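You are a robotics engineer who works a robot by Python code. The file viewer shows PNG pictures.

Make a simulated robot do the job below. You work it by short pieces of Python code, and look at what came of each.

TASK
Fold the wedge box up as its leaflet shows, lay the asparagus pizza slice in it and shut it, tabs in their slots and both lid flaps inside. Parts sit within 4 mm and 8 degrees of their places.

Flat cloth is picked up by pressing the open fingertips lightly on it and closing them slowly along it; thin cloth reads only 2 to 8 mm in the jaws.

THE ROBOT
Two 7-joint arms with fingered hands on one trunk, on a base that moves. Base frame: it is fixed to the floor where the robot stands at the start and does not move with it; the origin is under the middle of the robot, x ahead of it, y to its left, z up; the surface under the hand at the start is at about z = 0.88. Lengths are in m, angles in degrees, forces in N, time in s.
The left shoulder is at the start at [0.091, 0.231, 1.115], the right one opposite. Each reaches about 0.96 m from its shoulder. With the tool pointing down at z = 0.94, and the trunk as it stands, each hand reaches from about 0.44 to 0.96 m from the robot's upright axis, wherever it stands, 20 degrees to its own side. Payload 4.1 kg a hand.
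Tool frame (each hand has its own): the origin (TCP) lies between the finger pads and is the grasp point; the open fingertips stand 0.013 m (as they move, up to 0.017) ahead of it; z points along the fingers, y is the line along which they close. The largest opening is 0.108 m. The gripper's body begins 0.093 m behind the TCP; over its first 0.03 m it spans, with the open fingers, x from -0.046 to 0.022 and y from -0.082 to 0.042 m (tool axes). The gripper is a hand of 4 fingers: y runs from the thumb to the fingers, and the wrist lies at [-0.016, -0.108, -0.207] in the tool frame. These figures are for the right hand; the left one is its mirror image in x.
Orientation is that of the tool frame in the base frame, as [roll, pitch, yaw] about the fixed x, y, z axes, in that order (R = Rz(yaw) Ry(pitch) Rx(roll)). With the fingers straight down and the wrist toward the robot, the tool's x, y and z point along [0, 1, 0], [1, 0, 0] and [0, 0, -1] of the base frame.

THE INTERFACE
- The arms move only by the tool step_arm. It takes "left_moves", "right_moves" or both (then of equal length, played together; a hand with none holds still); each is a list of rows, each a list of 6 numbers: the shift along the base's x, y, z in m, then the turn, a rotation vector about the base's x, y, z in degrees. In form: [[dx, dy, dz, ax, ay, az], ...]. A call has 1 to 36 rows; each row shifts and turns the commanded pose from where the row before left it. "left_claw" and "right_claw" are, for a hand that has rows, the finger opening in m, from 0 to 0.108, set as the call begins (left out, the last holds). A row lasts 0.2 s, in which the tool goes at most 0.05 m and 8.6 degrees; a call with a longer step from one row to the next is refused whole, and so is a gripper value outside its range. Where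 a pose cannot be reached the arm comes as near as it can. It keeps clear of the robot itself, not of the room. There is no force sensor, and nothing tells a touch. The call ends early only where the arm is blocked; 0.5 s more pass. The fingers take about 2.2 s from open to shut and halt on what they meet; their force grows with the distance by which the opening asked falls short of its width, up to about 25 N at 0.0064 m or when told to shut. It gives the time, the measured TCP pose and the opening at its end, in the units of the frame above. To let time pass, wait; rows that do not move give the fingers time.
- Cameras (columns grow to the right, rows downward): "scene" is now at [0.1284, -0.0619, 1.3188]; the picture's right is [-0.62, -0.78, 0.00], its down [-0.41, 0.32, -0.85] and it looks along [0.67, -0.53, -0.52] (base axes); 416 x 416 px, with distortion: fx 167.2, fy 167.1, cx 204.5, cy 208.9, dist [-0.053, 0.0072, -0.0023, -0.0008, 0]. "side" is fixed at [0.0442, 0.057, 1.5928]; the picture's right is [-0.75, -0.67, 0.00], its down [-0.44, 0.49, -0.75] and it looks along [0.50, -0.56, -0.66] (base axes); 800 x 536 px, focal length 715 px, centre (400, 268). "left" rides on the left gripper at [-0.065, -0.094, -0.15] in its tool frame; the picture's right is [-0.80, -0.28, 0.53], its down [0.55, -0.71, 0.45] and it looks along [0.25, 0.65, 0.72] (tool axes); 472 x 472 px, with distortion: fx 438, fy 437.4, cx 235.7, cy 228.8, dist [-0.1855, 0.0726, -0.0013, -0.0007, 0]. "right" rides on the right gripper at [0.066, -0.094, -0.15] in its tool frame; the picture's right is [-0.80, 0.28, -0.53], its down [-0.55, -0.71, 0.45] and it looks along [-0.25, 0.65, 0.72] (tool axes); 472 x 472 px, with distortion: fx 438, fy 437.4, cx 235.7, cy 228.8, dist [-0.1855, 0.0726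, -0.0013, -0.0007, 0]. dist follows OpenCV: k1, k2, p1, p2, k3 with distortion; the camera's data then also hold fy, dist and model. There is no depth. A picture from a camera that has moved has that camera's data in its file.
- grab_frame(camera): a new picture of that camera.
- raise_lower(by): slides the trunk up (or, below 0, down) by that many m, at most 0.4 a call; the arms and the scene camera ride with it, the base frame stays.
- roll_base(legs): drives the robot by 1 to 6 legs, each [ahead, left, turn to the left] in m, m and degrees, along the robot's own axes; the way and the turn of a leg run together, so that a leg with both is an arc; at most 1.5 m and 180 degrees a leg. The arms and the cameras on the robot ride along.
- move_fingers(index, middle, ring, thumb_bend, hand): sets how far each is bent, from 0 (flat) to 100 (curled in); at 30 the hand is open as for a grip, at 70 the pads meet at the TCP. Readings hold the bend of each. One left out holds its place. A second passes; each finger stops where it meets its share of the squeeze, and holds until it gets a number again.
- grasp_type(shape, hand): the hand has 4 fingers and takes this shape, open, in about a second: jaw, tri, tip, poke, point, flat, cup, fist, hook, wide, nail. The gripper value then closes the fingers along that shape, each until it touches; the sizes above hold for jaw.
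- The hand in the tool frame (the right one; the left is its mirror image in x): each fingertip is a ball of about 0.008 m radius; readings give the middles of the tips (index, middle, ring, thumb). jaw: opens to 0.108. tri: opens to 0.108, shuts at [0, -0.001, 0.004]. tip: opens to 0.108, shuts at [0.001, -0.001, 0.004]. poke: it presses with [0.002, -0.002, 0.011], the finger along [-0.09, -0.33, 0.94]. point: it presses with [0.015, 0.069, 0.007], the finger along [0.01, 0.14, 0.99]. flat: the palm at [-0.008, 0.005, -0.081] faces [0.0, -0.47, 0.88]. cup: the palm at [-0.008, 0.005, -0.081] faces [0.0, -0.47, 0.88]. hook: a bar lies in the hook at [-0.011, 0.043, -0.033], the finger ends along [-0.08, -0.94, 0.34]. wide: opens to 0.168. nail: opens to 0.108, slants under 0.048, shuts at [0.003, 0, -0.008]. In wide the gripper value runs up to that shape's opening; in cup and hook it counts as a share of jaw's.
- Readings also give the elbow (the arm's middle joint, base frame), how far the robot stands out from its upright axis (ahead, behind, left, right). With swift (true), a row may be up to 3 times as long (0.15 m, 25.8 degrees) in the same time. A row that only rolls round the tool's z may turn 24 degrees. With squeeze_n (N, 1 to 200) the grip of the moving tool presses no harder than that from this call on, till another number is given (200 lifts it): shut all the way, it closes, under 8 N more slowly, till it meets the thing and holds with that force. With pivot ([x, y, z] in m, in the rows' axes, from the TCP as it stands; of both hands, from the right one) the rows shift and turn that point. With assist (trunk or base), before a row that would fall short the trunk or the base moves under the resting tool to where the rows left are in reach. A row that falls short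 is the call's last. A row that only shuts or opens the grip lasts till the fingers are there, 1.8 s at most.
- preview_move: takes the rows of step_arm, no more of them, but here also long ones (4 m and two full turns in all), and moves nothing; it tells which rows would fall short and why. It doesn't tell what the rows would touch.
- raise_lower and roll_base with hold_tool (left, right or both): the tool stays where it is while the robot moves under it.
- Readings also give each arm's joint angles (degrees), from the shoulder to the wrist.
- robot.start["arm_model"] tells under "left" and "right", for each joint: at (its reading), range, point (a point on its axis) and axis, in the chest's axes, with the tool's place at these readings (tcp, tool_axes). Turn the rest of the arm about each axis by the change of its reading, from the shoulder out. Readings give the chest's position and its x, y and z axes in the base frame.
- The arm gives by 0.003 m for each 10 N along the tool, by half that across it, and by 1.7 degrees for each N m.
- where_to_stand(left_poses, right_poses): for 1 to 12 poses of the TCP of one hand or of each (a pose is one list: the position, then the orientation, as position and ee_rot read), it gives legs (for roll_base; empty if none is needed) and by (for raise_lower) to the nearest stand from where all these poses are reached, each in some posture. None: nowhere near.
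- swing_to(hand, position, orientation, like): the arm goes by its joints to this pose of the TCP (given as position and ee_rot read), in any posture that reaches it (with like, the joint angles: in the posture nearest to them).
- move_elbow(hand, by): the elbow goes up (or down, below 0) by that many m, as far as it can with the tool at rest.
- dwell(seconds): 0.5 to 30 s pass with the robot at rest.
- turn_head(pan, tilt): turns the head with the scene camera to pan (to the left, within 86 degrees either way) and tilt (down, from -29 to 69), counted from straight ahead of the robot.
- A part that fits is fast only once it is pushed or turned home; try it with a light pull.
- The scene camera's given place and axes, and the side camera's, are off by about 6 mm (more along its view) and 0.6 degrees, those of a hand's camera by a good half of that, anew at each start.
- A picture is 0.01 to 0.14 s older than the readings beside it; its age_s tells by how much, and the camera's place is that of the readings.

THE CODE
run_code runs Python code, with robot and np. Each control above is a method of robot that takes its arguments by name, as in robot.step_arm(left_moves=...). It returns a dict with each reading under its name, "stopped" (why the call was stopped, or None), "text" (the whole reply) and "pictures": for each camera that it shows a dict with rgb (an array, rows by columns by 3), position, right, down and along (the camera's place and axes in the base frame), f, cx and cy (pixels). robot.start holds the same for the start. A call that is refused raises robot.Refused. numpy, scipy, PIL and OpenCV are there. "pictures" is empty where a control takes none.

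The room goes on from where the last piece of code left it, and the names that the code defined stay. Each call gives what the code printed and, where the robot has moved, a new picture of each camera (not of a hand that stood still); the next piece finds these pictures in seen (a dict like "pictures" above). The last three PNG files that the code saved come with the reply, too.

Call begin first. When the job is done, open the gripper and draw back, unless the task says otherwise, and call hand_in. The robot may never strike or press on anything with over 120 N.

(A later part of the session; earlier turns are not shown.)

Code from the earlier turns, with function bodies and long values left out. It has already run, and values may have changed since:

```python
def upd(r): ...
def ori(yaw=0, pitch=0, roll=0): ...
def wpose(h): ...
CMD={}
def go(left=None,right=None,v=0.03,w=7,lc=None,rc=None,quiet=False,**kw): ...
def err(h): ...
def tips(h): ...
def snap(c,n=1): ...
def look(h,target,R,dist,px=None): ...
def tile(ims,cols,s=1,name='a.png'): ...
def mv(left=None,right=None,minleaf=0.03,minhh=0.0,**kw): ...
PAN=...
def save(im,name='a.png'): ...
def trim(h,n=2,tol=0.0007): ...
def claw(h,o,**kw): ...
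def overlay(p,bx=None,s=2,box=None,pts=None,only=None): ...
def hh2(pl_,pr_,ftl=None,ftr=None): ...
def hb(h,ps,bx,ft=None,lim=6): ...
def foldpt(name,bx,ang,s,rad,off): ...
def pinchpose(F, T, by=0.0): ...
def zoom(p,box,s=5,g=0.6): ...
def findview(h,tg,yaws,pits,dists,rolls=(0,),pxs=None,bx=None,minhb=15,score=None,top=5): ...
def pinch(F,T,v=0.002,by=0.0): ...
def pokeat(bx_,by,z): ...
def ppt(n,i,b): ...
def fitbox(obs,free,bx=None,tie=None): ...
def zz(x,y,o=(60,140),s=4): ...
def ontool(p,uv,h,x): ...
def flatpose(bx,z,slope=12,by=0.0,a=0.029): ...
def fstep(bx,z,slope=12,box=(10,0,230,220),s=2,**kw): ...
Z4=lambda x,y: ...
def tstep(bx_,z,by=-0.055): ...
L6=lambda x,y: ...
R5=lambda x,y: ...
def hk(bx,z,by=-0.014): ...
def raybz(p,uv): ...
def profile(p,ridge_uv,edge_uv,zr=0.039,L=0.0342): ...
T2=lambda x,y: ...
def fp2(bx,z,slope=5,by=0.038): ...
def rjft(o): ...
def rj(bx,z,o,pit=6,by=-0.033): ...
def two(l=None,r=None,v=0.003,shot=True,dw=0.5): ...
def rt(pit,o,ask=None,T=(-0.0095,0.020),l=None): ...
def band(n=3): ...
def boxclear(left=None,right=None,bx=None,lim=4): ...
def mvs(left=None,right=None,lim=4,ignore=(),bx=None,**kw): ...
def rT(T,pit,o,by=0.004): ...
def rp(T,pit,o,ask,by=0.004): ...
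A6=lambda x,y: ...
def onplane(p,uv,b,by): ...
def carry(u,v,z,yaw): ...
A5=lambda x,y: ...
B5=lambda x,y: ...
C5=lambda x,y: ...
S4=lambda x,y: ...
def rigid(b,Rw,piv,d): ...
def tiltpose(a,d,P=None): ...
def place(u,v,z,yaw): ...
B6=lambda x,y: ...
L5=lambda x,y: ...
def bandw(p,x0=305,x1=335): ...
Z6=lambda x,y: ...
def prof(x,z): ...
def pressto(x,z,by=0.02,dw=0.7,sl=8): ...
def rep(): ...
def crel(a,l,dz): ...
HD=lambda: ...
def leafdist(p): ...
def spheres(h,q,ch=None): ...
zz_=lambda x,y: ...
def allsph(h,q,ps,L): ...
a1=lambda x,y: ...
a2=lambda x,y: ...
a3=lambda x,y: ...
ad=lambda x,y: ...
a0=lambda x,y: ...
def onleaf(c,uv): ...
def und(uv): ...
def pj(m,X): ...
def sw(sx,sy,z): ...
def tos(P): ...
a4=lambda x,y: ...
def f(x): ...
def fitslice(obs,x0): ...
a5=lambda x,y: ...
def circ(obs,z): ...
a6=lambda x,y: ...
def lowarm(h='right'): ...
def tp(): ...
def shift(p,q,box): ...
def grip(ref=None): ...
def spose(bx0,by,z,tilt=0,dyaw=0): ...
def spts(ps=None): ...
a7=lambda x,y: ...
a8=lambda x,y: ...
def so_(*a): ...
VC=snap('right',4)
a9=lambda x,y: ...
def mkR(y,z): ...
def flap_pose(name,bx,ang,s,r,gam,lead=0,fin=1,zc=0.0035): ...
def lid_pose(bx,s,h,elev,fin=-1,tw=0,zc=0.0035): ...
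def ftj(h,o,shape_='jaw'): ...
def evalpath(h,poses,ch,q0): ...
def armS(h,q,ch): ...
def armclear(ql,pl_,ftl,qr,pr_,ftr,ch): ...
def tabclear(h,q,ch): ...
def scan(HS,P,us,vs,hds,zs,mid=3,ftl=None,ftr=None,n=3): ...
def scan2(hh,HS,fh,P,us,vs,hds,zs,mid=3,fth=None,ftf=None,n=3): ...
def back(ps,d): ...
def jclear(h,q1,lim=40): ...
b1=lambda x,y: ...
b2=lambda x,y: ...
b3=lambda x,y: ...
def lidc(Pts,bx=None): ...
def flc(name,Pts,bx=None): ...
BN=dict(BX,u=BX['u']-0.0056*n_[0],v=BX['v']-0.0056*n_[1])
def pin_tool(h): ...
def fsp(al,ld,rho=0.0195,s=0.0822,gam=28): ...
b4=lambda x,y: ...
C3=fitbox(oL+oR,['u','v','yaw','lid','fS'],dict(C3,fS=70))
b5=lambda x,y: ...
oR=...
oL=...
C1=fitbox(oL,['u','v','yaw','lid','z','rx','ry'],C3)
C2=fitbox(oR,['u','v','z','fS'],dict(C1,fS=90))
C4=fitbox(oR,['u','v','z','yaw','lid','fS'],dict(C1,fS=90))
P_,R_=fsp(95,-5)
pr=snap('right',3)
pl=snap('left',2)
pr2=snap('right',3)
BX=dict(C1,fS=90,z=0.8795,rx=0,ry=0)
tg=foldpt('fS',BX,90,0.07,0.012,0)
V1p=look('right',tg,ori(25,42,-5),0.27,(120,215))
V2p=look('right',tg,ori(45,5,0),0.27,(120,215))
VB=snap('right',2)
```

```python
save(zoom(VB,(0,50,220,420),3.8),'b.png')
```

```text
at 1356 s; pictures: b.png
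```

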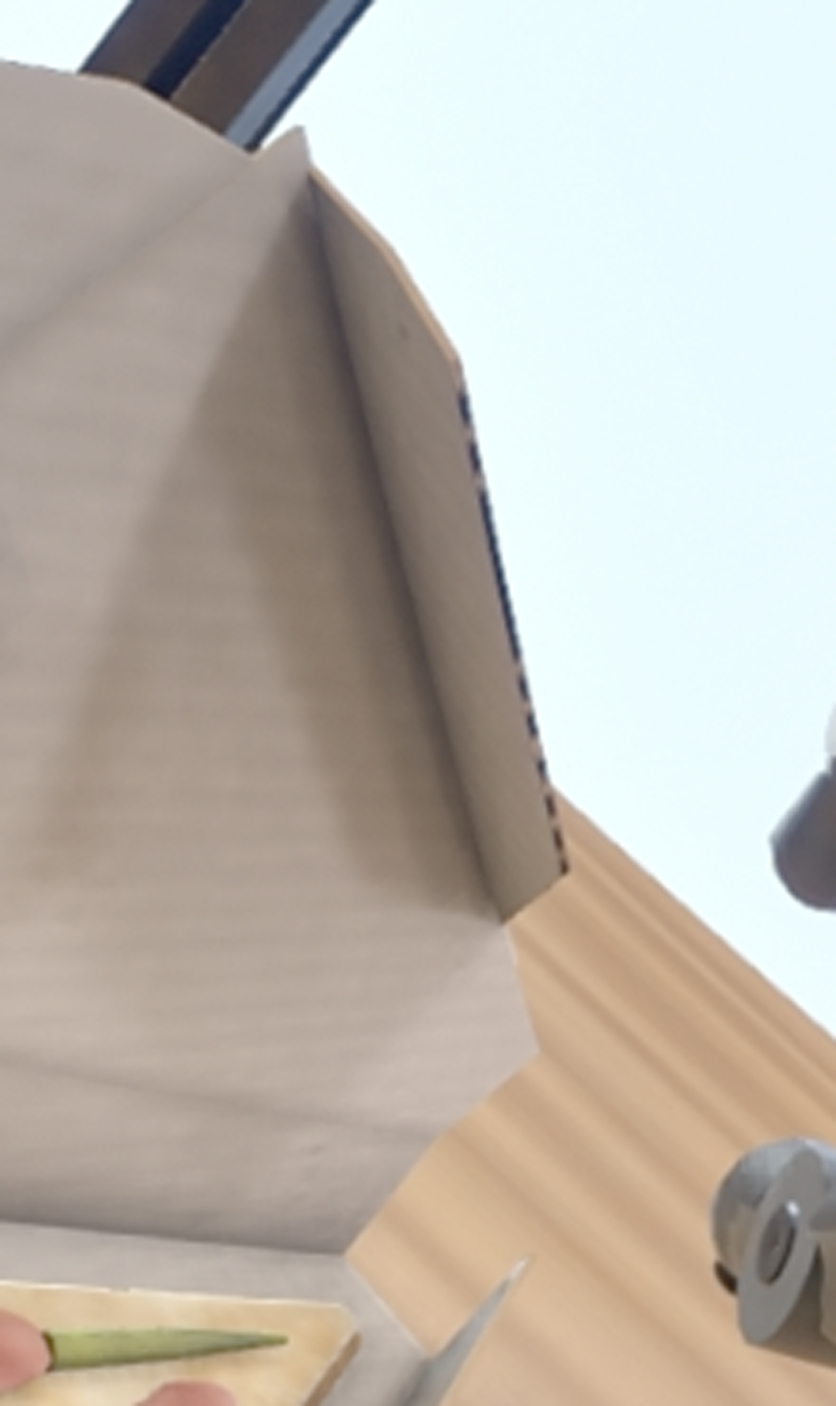

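```python
b6=lambda x,y:zz(x,y,(0,50),3.8)
oB=[(VB,'lid',2,b6(301,126)),(VB,'fB',0,b6(250,153)),(VB,'fB',1,b6(134,82)),(VB,'fS',4,b6(311,170)),(VB,'fS',3,b6(388,248)),(VB,'fS',2,b6(459,366)),(VB,'fS',1,b6(565,875)),(VB,'fS',0,b6(503,922)),(VB,'lid',1,b6(538,1052)),(VB,'L',1,b6(441,1135)),(VB,'L',0,b6(344,1254)),(VB,'R',1,b6(527,1257))]
D1=fitbox(oB,['u','v','z','yaw','lid','fS'],BX)
D2=fitbox(oB,['u','v','yaw','lid','fS'],BX)
print(lidc(tips('left'),D1).tolist())
```

```text
{'u': 0.2505, 'v': 0.1254, 'z': 0.8806, 'yaw': -11.3434, 'lid': -3.0694, 'fS': 82.9127} res [ 0.1  0.9  1.3  0.4 -1.1 -0.5  0.6 -0.2  0.1  0.3 -0.5 -0.8 -0.1 -0.5  0.   0.4 -0.   0.8 -2.1  0.9 -0.9 -1.2  2.6 -0.4]
{'u': 0.2539, 'v': 0.1338, 'yaw': -13.574, 'lid': -1.6997, 'fS': 79.6205} res [-0.5  2.1  0.8  1.4 -1.3  0.4  0.1  0.9 -0.4  0.4 -1.  -1.5  0.1 -1.2  0.2  0.9  0.4  1.6 -2.2  0.7 -0.7 -1.7  1.6 -0.5]
[[44.4, 42.8, 7.8], [46.9, 60.3, 9.5], [43.7, 77.8, 9.9], [45.5, 51.1, -3.5]]
at 1356 s; pictures: none, as the robot has not moved
```

```python
BX=dict(D1,z=0.8800);BN=dict(BX)
PT=np.array([0.001,0.0,0.0035])
mvs(right=[back(fsp(82,0),0.06),back(fsp(82,0),0.03)],v=0.012,w=3,minhh=0.01)
mvs(right=fsp(82,0),v=0.006,lim=3,minhh=0.01);trim('right')
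upd(robot.step_arm(right_moves=[[0]*6]*6,right_claw=0.0,squeeze_n=14));print(flc('fS',tips('right'),BN).tolist())
PT=pin_tool('right');cur=wpose('right');s_,rho_,a_=flc('fS',[cur[0]+cur[1].apply(PT)],BN)[0];print(PT,s_,rho_,a_)
mv(right=[fsp(a_-10,82-a_-4,rho_/1000,s_/1000),fsp(a_-22,82-a_-8,rho_/1000,s_/1000)],v=0.004,w=2,minhh=0.01)
print(flc('fS',tips('right'),BN).tolist());pr=snap('right',2)
save(overlay(pr,None,3),'a.png')
```

```text
right at [0.3538 0.1119 1.0347] err mm [0.2 0.1 0.7] deg [-0.4  0.2 -0.1] bend [60.0, 60.0, 95.0, 59.0] elb [ 0.02 -0.2   1.29] q [  69   80 -105  116  134   65  -14]
right at [0.3742 0.1294 1.0206] err mm [ 0.2 -0.3 -0.4] deg [-0.5  0.2 -0.2] bend [60.0, 60.0, 95.0, 59.0] elb [ 0.04 -0.17  1.28] q [  71   76 -106  112  136   65  -13]
[[75.4, 16.7, 68.2], [92.1, 27.2, 72.3], [71.9, 100.2, 85.6], [81.9, 23.2, 104.4]]
[ 0.001  -0.0026  0.0038] 82.1 21.2 88.2
right at [0.3797 0.1275 1.0297] err mm [-0.5 -1.3  1.1] deg [ 0.3 -0.   0.2] bend [70.0, 71.0, 100.0, 70.0] elb [ 0.02 -0.19  1.34] q [  84   83 -110  107  129   25  -11]
[[74.9, 17.4, 49.0], [90.6, 28.3, 50.6], [71.5, 102.4, 56.1], [81.4, 25.5, 79.8]]
at 1370 s; pictures: scene, right, side, a.png
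```

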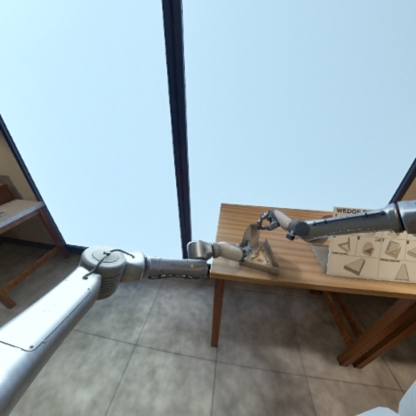

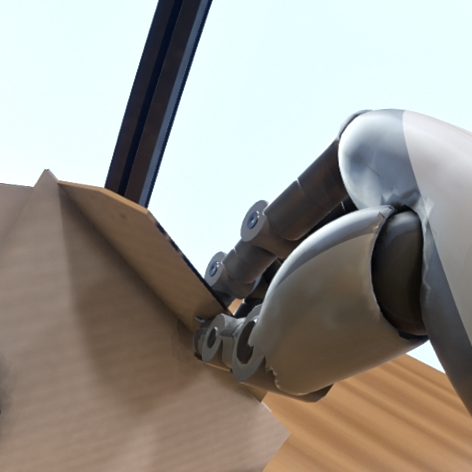

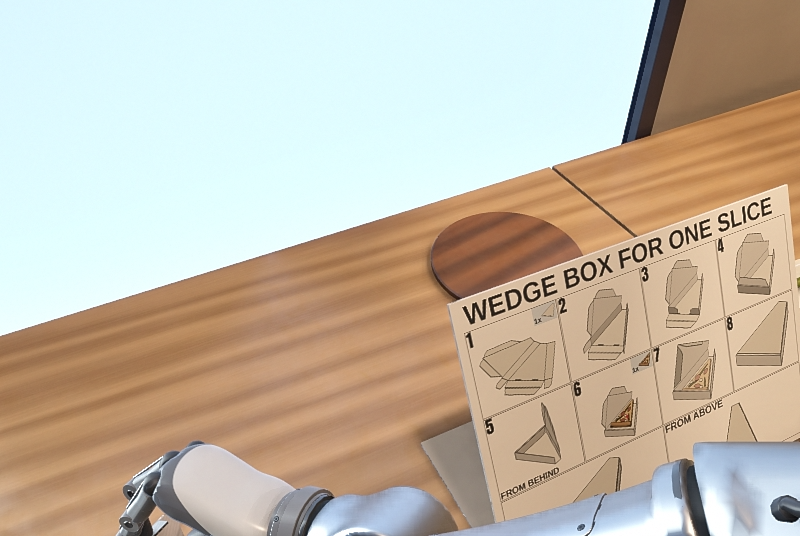

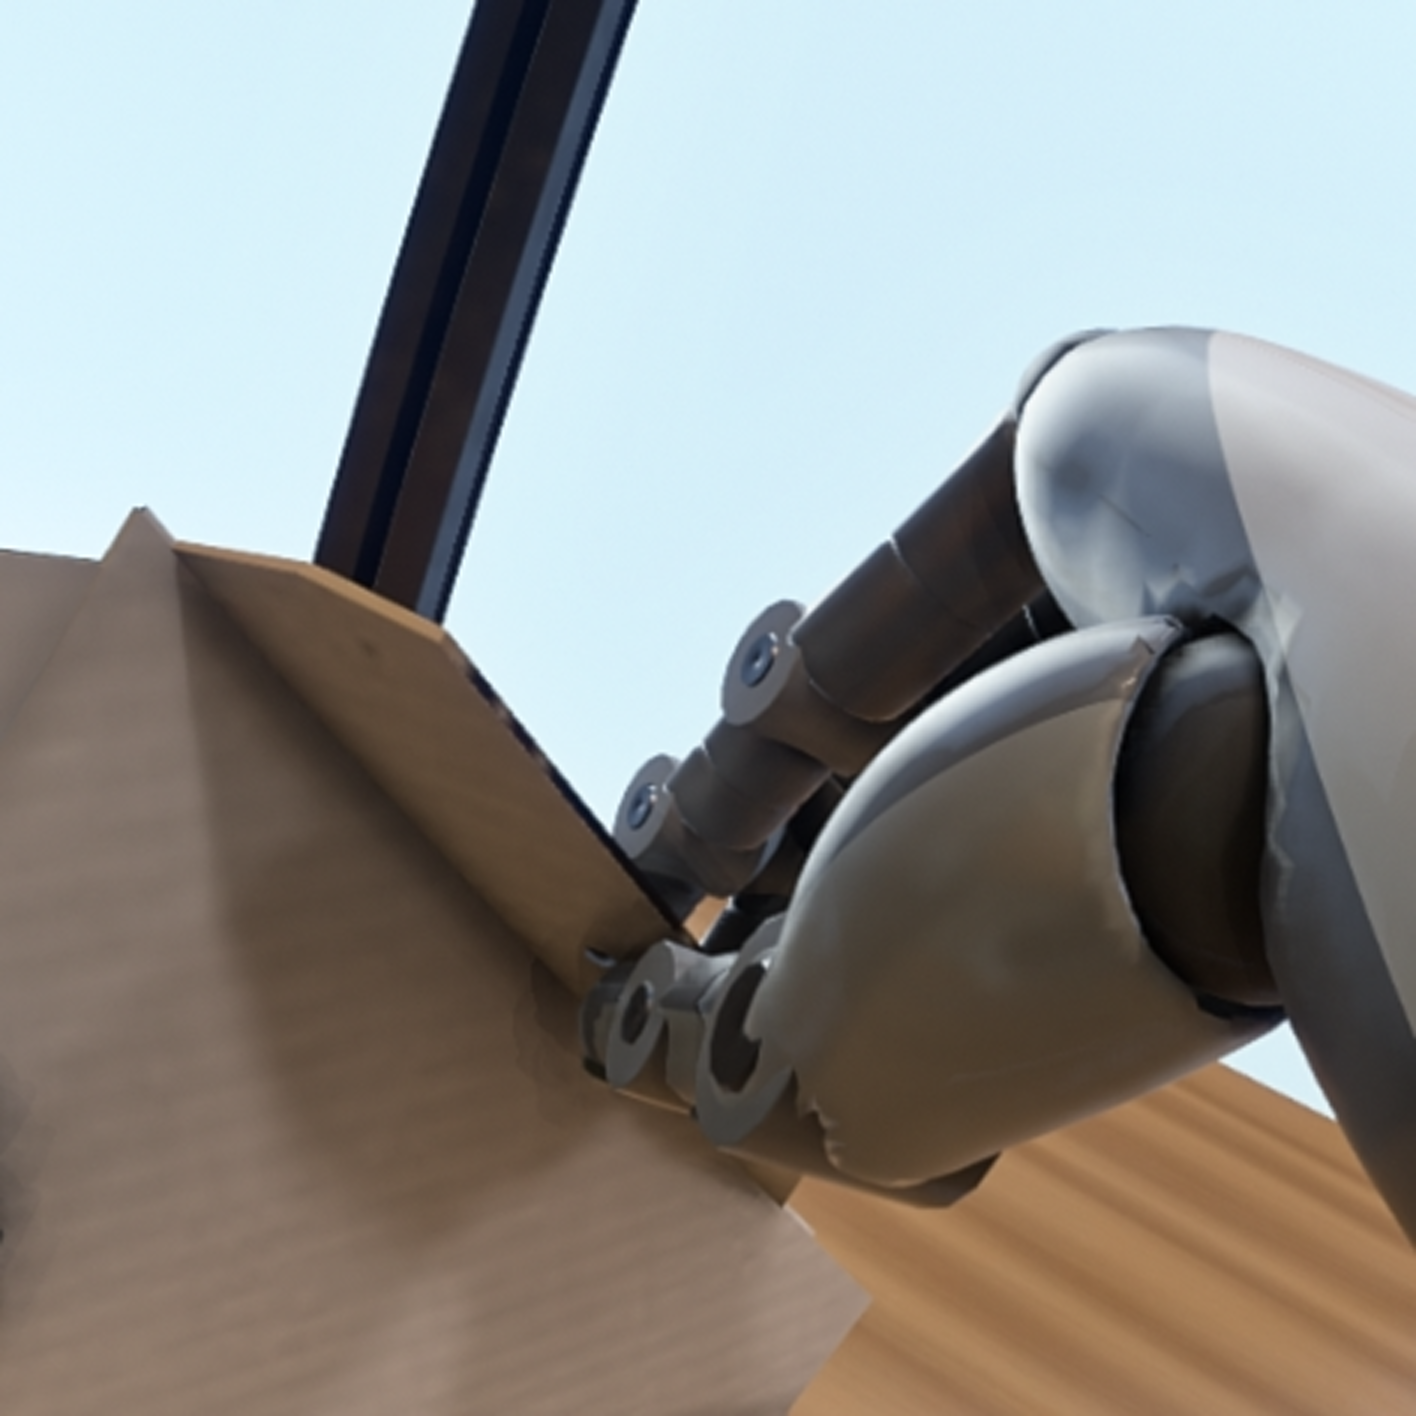

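```python
import inspect
print(BX); print(BN)
for h in ('left','right'):
    print(h, wpose(h))
print(V1p)
print(PAN.keys())
```

```text
{'u': 0.2505, 'v': 0.1254, 'yaw': -11.3434, 'z': 0.88, 'rx': 0, 'ry': 0, 'R': 90, 'L': 90, 'lid': -3.0694, 'eL': 110, 'eR': 110, 'B': 90, 's': 90, 'I': 90, 'fS': 82.9127, 'fB': 0}
{'u': 0.2505, 'v': 0.1254, 'yaw': -11.3434, 'z': 0.88, 'rx': 0, 'ry': 0, 'R': 90, 'L': 90, 'lid': -3.0694, 'eL': 110, 'eR': 110, 'B': 90, 's': 90, 'I': 90, 'fS': 82.9127, 'fB': 0}
left (array([0.3053, 0.1853, 0.9676]), Rotation.from_matrix(array([[ 0.123 , -0.5383,  0.8338],
                            [-0.0687, -0.8427, -0.5339],
                            [ 0.99  ,  0.0084, -0.1407]])))
right (array([0.3797, 0.1275, 1.0297]), Rotation.from_matrix(array([[-0.5653,  0.7453,  0.3534],
                            [ 0.7668,  0.317 ,  0.5582],
                            [ 0.304 ,  0.5865, -0.7507]])))
(array([0.2995, 0.0506, 1.0377]), Rotation.from_matrix(array([[-0.3682,  0.6735,  0.641 ],
                            [ 0.9275,  0.3141,  0.2027],
                            [-0.0648,  0.6691, -0.7403]])))
dict_keys(['base', 'R', 'eR', 'L', 'eL', 'lid', 'fS', 'fB', 'B', 's', 'I', 'sl1', 'sl2'])
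at 1370 s; pictures: none, as the robot has not moved
```

```python
r=robot.dwell(seconds=30); upd(r)
r=robot.dwell(seconds=30); upd(r)
print(r['text'][:1500])
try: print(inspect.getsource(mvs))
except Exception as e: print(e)
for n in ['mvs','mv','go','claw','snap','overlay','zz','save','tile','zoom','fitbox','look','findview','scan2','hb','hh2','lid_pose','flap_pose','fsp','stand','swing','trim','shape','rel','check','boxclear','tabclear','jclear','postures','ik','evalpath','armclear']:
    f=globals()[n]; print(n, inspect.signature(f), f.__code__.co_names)
```

```text
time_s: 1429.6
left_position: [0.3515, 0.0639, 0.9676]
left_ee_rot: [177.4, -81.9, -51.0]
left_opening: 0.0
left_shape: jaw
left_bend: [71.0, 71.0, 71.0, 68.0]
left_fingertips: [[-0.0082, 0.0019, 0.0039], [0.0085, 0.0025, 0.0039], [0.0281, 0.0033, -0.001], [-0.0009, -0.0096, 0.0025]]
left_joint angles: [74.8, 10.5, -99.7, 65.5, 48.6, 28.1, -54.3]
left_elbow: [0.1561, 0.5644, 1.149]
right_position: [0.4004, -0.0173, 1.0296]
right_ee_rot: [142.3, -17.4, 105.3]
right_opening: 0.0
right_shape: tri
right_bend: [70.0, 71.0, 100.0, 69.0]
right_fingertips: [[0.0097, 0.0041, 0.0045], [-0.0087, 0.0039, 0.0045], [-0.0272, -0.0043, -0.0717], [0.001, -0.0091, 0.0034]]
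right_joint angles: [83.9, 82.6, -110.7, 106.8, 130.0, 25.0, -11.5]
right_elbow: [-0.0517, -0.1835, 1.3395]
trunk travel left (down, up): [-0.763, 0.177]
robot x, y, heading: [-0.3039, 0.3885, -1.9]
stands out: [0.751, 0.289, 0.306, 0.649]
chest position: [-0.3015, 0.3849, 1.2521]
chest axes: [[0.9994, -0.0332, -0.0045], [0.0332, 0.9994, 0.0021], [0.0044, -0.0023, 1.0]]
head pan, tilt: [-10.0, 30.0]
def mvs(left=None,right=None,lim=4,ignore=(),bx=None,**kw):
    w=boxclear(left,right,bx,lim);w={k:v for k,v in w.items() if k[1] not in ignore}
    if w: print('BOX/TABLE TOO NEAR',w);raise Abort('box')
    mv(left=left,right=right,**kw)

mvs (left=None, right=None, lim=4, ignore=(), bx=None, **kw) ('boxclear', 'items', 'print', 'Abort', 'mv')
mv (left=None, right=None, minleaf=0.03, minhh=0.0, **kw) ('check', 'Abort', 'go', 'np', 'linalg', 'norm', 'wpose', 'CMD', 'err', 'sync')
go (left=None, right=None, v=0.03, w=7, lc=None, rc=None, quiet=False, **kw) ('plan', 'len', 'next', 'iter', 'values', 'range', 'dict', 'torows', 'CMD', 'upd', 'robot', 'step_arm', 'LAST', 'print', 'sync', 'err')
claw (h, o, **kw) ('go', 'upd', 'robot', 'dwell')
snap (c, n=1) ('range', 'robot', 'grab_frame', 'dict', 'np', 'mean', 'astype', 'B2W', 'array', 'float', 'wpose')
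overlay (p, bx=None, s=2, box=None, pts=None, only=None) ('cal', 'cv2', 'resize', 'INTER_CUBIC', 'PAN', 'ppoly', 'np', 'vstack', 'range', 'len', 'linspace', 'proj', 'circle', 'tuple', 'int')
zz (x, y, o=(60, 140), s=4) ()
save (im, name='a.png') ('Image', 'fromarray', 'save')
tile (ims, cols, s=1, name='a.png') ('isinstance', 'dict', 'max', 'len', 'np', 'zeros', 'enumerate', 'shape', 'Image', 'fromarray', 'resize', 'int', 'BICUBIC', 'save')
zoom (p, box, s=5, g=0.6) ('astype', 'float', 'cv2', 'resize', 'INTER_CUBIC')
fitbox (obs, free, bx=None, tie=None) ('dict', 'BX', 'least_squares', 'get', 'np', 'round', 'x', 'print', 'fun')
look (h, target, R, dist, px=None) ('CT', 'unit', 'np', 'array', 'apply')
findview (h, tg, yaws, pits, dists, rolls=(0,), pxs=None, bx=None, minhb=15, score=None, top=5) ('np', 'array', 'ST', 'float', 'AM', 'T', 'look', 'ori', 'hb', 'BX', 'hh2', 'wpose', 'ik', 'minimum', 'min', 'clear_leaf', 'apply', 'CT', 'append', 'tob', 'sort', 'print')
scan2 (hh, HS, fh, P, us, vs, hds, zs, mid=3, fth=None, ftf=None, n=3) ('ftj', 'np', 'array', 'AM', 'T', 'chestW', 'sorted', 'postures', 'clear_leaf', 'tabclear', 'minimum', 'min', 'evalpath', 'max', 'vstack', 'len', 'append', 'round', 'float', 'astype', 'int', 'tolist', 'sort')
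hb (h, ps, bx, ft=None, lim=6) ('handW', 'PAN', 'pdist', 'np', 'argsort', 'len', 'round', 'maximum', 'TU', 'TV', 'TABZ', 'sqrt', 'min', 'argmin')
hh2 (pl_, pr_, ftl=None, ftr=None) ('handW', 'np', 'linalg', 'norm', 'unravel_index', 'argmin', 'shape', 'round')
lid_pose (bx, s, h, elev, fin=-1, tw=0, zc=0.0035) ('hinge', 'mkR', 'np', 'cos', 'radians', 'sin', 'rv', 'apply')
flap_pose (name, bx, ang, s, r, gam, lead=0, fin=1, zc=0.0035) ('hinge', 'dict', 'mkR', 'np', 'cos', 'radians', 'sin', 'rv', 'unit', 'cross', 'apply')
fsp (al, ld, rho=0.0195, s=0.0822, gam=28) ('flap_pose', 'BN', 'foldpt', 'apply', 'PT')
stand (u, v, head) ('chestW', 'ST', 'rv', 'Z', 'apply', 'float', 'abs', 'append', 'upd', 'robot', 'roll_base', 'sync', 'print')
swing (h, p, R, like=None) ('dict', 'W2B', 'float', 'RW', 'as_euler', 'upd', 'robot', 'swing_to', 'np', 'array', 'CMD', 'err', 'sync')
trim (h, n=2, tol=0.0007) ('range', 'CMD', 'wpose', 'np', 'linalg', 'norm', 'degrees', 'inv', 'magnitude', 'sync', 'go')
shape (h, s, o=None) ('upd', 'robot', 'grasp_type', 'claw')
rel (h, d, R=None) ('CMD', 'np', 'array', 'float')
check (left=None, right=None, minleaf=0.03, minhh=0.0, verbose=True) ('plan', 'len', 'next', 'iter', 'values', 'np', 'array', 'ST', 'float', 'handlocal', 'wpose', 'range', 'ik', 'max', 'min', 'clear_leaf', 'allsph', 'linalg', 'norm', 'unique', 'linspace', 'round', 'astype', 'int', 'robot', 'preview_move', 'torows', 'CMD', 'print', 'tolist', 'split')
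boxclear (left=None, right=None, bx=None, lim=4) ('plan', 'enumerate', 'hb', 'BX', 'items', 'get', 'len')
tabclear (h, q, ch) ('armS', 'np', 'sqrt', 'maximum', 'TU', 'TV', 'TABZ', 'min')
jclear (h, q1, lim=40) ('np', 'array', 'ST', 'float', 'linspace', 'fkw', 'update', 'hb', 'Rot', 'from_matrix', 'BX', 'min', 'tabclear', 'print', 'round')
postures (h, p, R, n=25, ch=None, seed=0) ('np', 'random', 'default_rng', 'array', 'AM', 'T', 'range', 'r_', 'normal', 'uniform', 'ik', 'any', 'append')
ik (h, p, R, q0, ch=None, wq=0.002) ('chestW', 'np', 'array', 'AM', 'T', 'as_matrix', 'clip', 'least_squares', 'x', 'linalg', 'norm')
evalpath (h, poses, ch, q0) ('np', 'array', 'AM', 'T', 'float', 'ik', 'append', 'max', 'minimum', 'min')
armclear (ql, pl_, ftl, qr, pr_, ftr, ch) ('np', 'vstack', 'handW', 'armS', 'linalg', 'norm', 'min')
at 1430 s; pictures: scene, side
```

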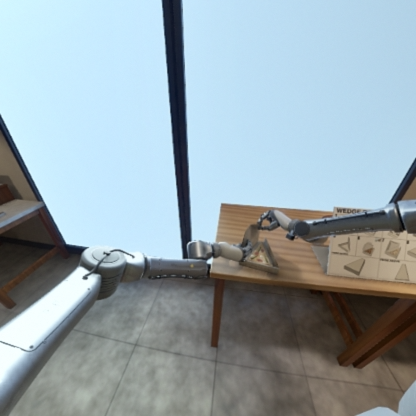

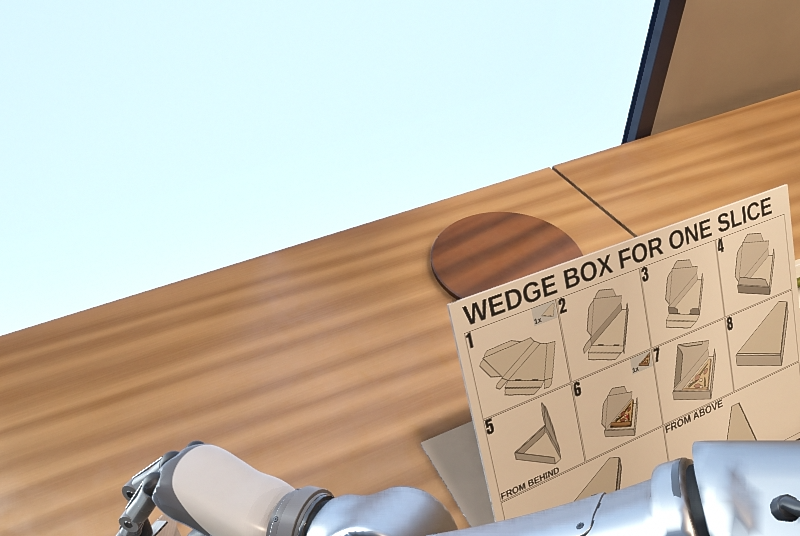

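```python
print(flc('fS',tips('right')[[0,1,3]]))
claw('right',0.028)
p0=CMD['right']
mv(right=back(p0,0.03))
mv(right=back(p0,0.06))
print(hb('right',V1p,BX,lim=10))
mv(right=V1p)
upd(robot.dwell(seconds=2))
pA=snap('right',2)
tile([overlay(pA,BX,s=3,only=['lid','fS','fB','L','R','B'])],1)
```

```text
[[74.6 17.7 47.6]
 [90.9 26.3 49.4]
 [81.8 25.6 79.5]]
right at [0.3681 0.1117 1.0524] err mm [-1.5 -0.5  1.2] deg [ 0.  -0.   0.1] bend [60.0, 60.0, 95.0, 61.0] elb [ 0.   -0.21  1.36] q [  87   87 -112  110  130   23  -11]
right at [0.3574 0.0949 1.076 ] err mm [-1.5 -0.7  2.1] deg [-0.   0.1  0. ] bend [60.0, 60.0, 95.0, 61.0] elb [-0.02 -0.22  1.37] q [  89   91 -112  112  130   20  -12]
{}
right at [0.2994 0.05   1.04  ] err mm [-0.1 -0.6  2.3] deg [0.  0.2 0.3] bend [60.0, 60.0, 95.0, 61.0] elb [-0.03 -0.23  1.38] q [  96   92 -126  128  154   51  -53]
at 1438 s; pictures: scene, right, side, a.png
```

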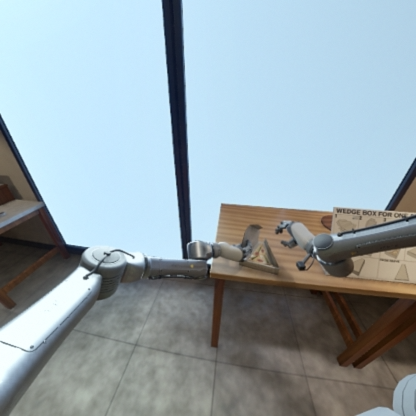

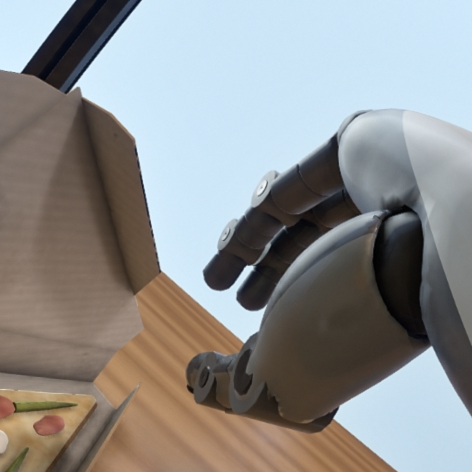

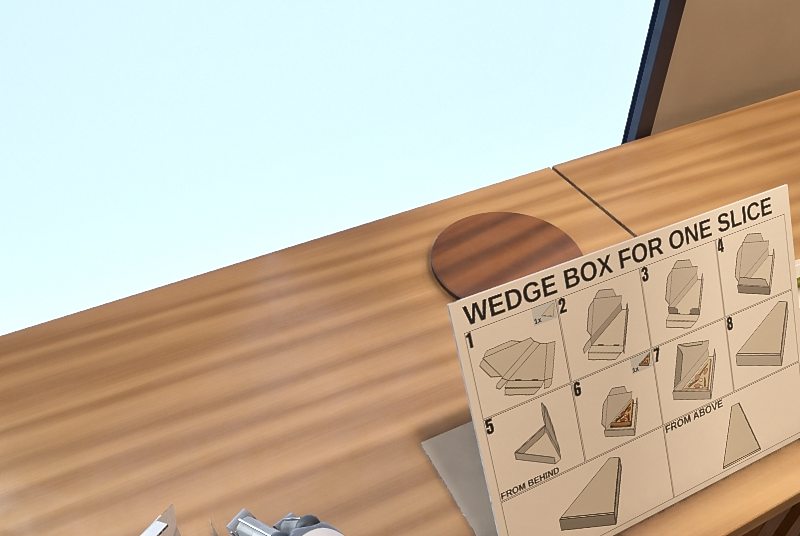

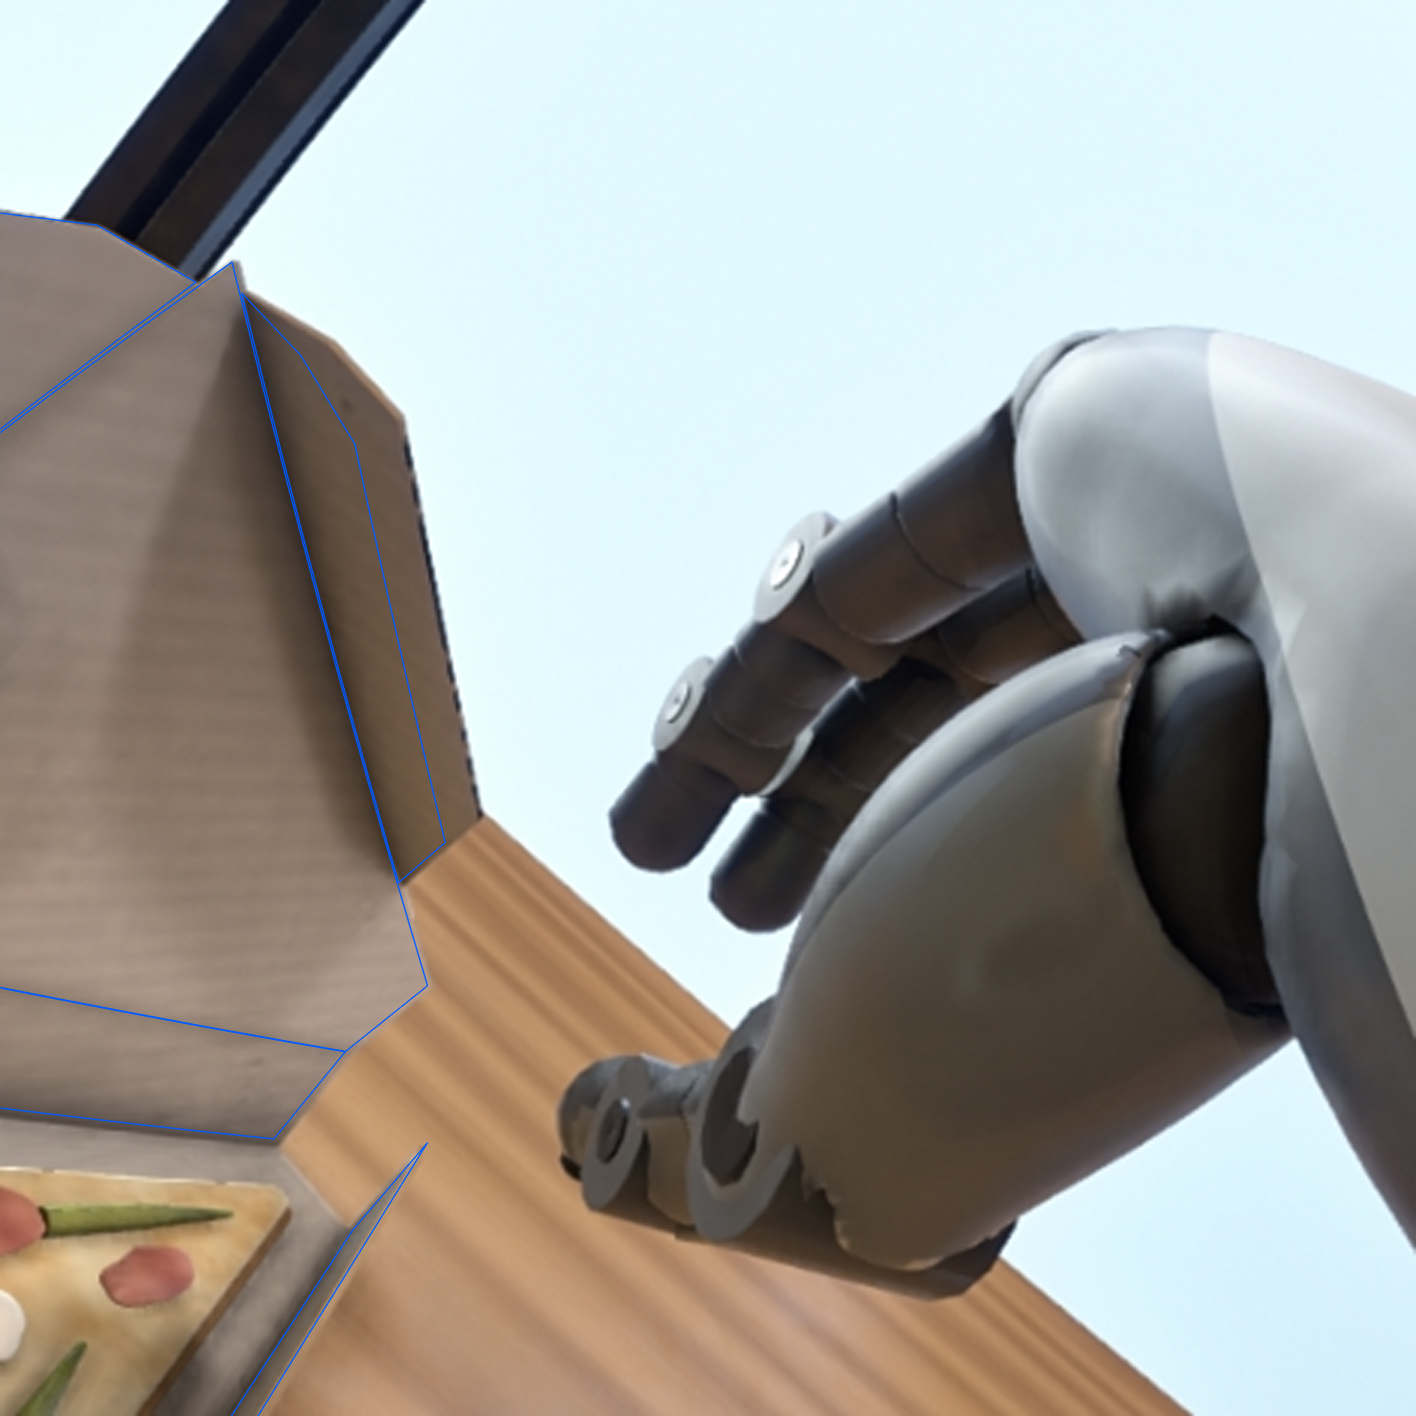

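```python
obs=[(pA,'lid',2,a7(234,262)),(pA,'fB',0,a7(197,282)),(pA,'fB',1,a7(100,227)),(pA,'fS',4,a7(243,294)),(pA,'fS',3,a7(328,343)),(pA,'fS',2,a7(402,420)),(pA,'fS',1,a7(478,815)),(pA,'fS',0,a7(400,885)),(pA,'lid',1,a7(427,986)),(pA,'L',1,a7(345,1052)),(pA,'L',0,a7(276,1139)),(pA,'R',1,a7(427,1143))]
b=fitbox(obs,['u','v','z','yaw','lid','fS'])
upd(robot.dwell(seconds=20))
pA2=snap('right',2)
tile([overlay(pA,b,s=3,only=['lid','fS','fB','L','R','B'],box=(0,60,200,400)),overlay(pA2,b,s=3,only=['lid','fS','fB','L','R','B'],box=(0,60,200,400))],2)
```

```text
{'u': 0.2504, 'v': 0.125, 'z': 0.8801, 'yaw': -11.3168, 'lid': -2.8841, 'fS': 63.5388} res [-0.1  0.4  0.2  0.4 -0.4 -0.3  0.2  0.1  0.4 -0.1 -0.3 -0.3  0.1  0.3 -0.2 -0.6  0.3  0.   0.2 -0.1 -0.6  0.1  0.2  0.1]
at 1458 s; pictures: scene, side, a.png
```

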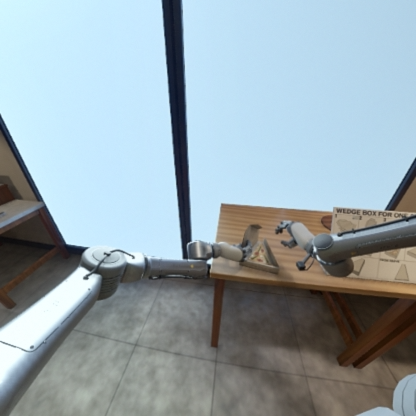

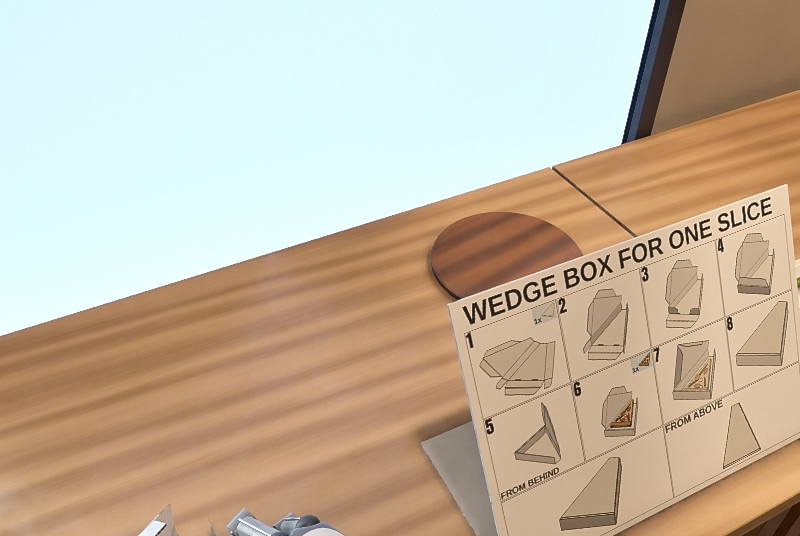

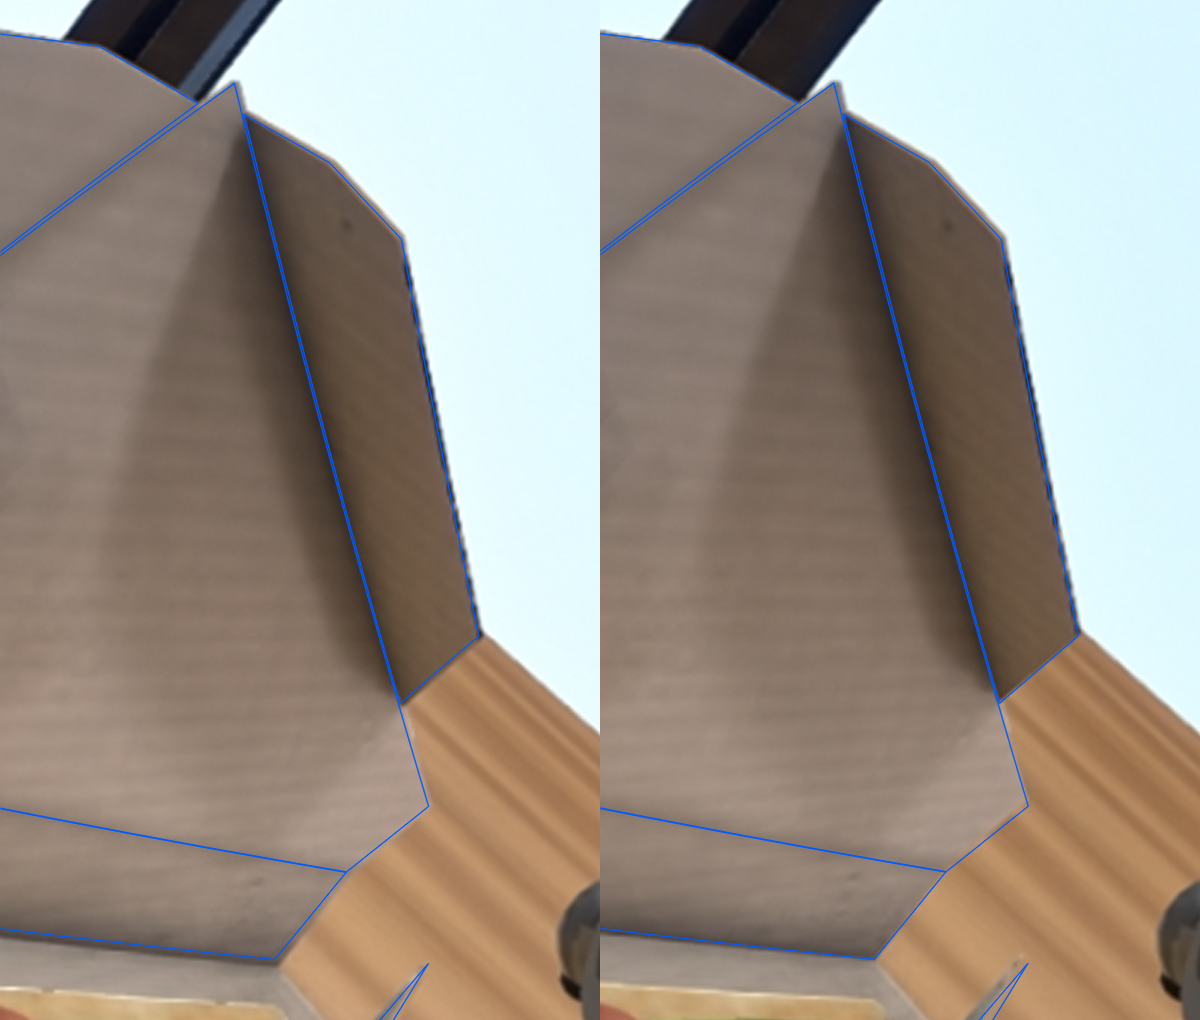

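```python
BX=dict(b);BN=dict(b)
mv(right=back(fsp(82,0),0.06))
mv(right=back(fsp(64,0),0.04))
mv(right=fsp(64,0),v=0.01)
trim('right')
print(flc('fS',tips('right')[[0,1,3]]))
claw('right',0.0,squeeze_n=14)
print(flc('fS',tips('right')[[0,1,3]]), pin_tool('right'))
p1=snap('right')
for al,ld in[(72,5),(80,10),(88,10),(95,10)]:
    mv(right=fsp(al,ld),v=0.01,w=3,quiet=True)
print(flc('fS',tips('right')[[0,1,3]]))
p2=snap('right')
claw('right',0.034)
p3=snap('right')
tile([overlay(p1,BX,s=1.5,only=['lid','fS','fB','L']),overlay(p2,dict(BX,fS=92),s=1.5,only=['lid','fS','fB','L']),overlay(p3,dict(BX,fS=70),s=1.5,only=['lid','fS','fB','L'])],2)
```

```text
right at [0.3337 0.0929 1.0502] err mm [-0.6  0.1  1.2] deg [0.2 0.2 0.2] bend [60.0, 60.0, 95.0, 61.0] elb [ 0.01 -0.21  1.32] q [  76   84 -114  121  132   68  -10]
right at [0.3586 0.1057 1.0539] err mm [-2.   0.6  0.3] deg [0.2 0.2 0.2] bend [60.0, 60.0, 95.0, 61.0] elb [ 0.   -0.2   1.35] q [  88   86 -119  115  131   42  -10]
right at [0.3791 0.1282 1.0302] err mm [-1.1 -0.9  1.9] deg [0.2 0.2 0.2] bend [60.0, 60.0, 95.0, 61.0] elb [ 0.03 -0.18  1.34] q [  85   80 -117  110  132   44   -9]
[[ 74.9  29.    7.7]
 [ 90.9  34.4  18.7]
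 [ 83.1  28.9 108.3]]
[[73.6 17.9 46.3]
 [91.2 25.8 48.8]
 [80.5 20.2 82.2]] [ 0.0013 -0.003   0.0033]
[[ 75.   18.   74.9]
 [ 92.6  25.6  81. ]
 [ 82.1  18.7 115.7]]
at 1475 s; pictures: scene, right, side, a.png
```

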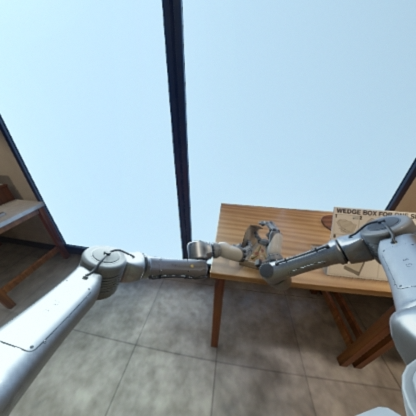

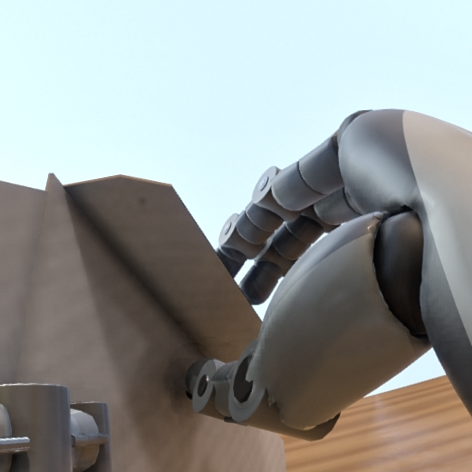

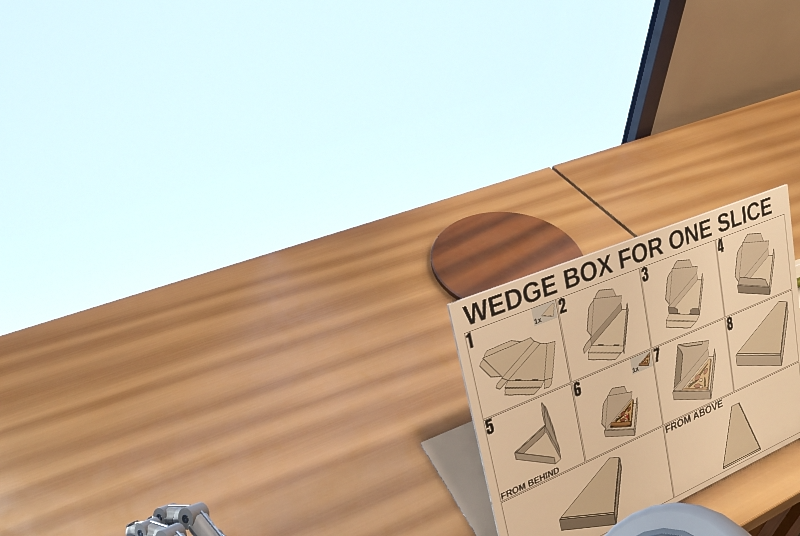

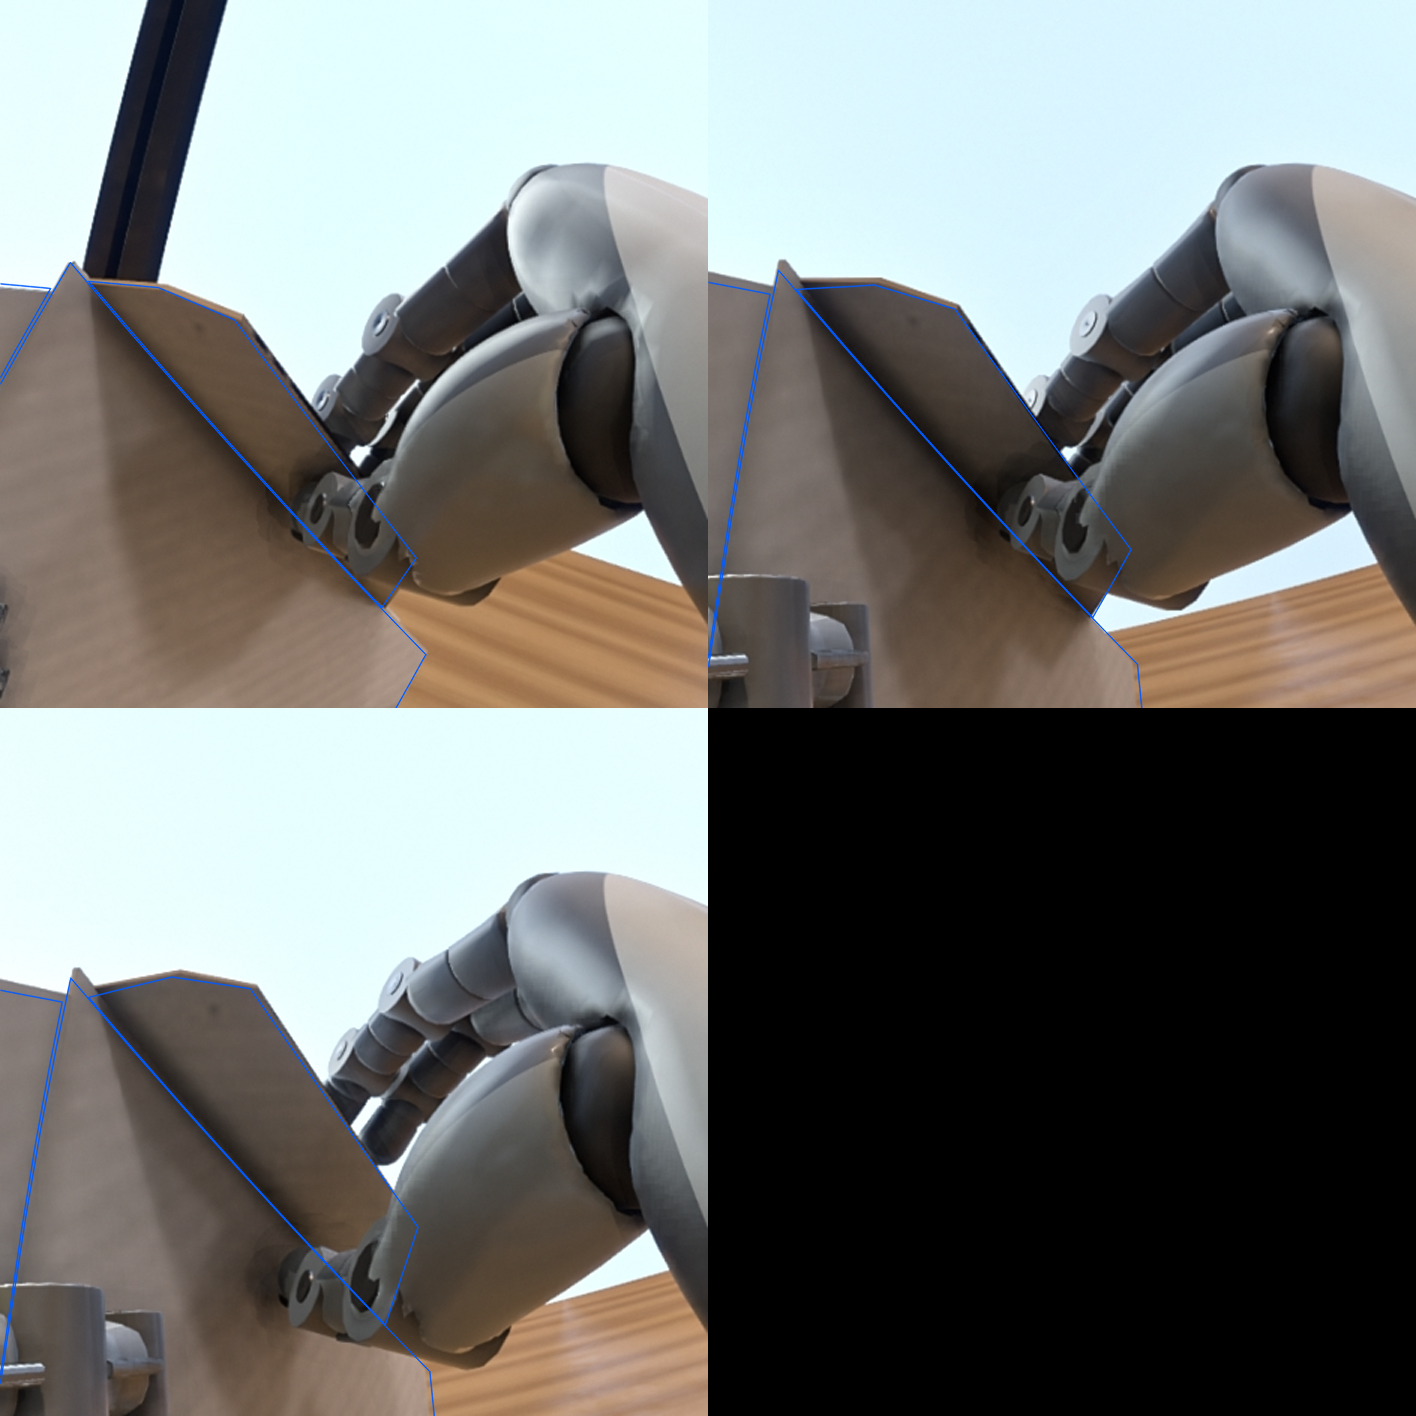

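```python
claw('right',0.0,squeeze_n=14)
p4=snap('right')
for i in range(6): upd(robot.dwell(seconds=30))
p5=snap('right')
claw('right',0.034)
p6=snap('right')
tile([overlay(p4,dict(BX,fS=92),s=2,only=['lid','fS'],box=(0,130,330,430)),overlay(p5,dict(BX,fS=92),s=2,only=['lid','fS'],box=(0,130,330,430)),overlay(p3,dict(BX,fS=70),s=2,only=['lid','fS'],box=(0,130,330,430)),overlay(p6,dict(BX,fS=70),s=2,only=['lid','fS'],box=(0,130,330,430))],2)
```

```text
at 1661 s; pictures: scene, side, a.png
```

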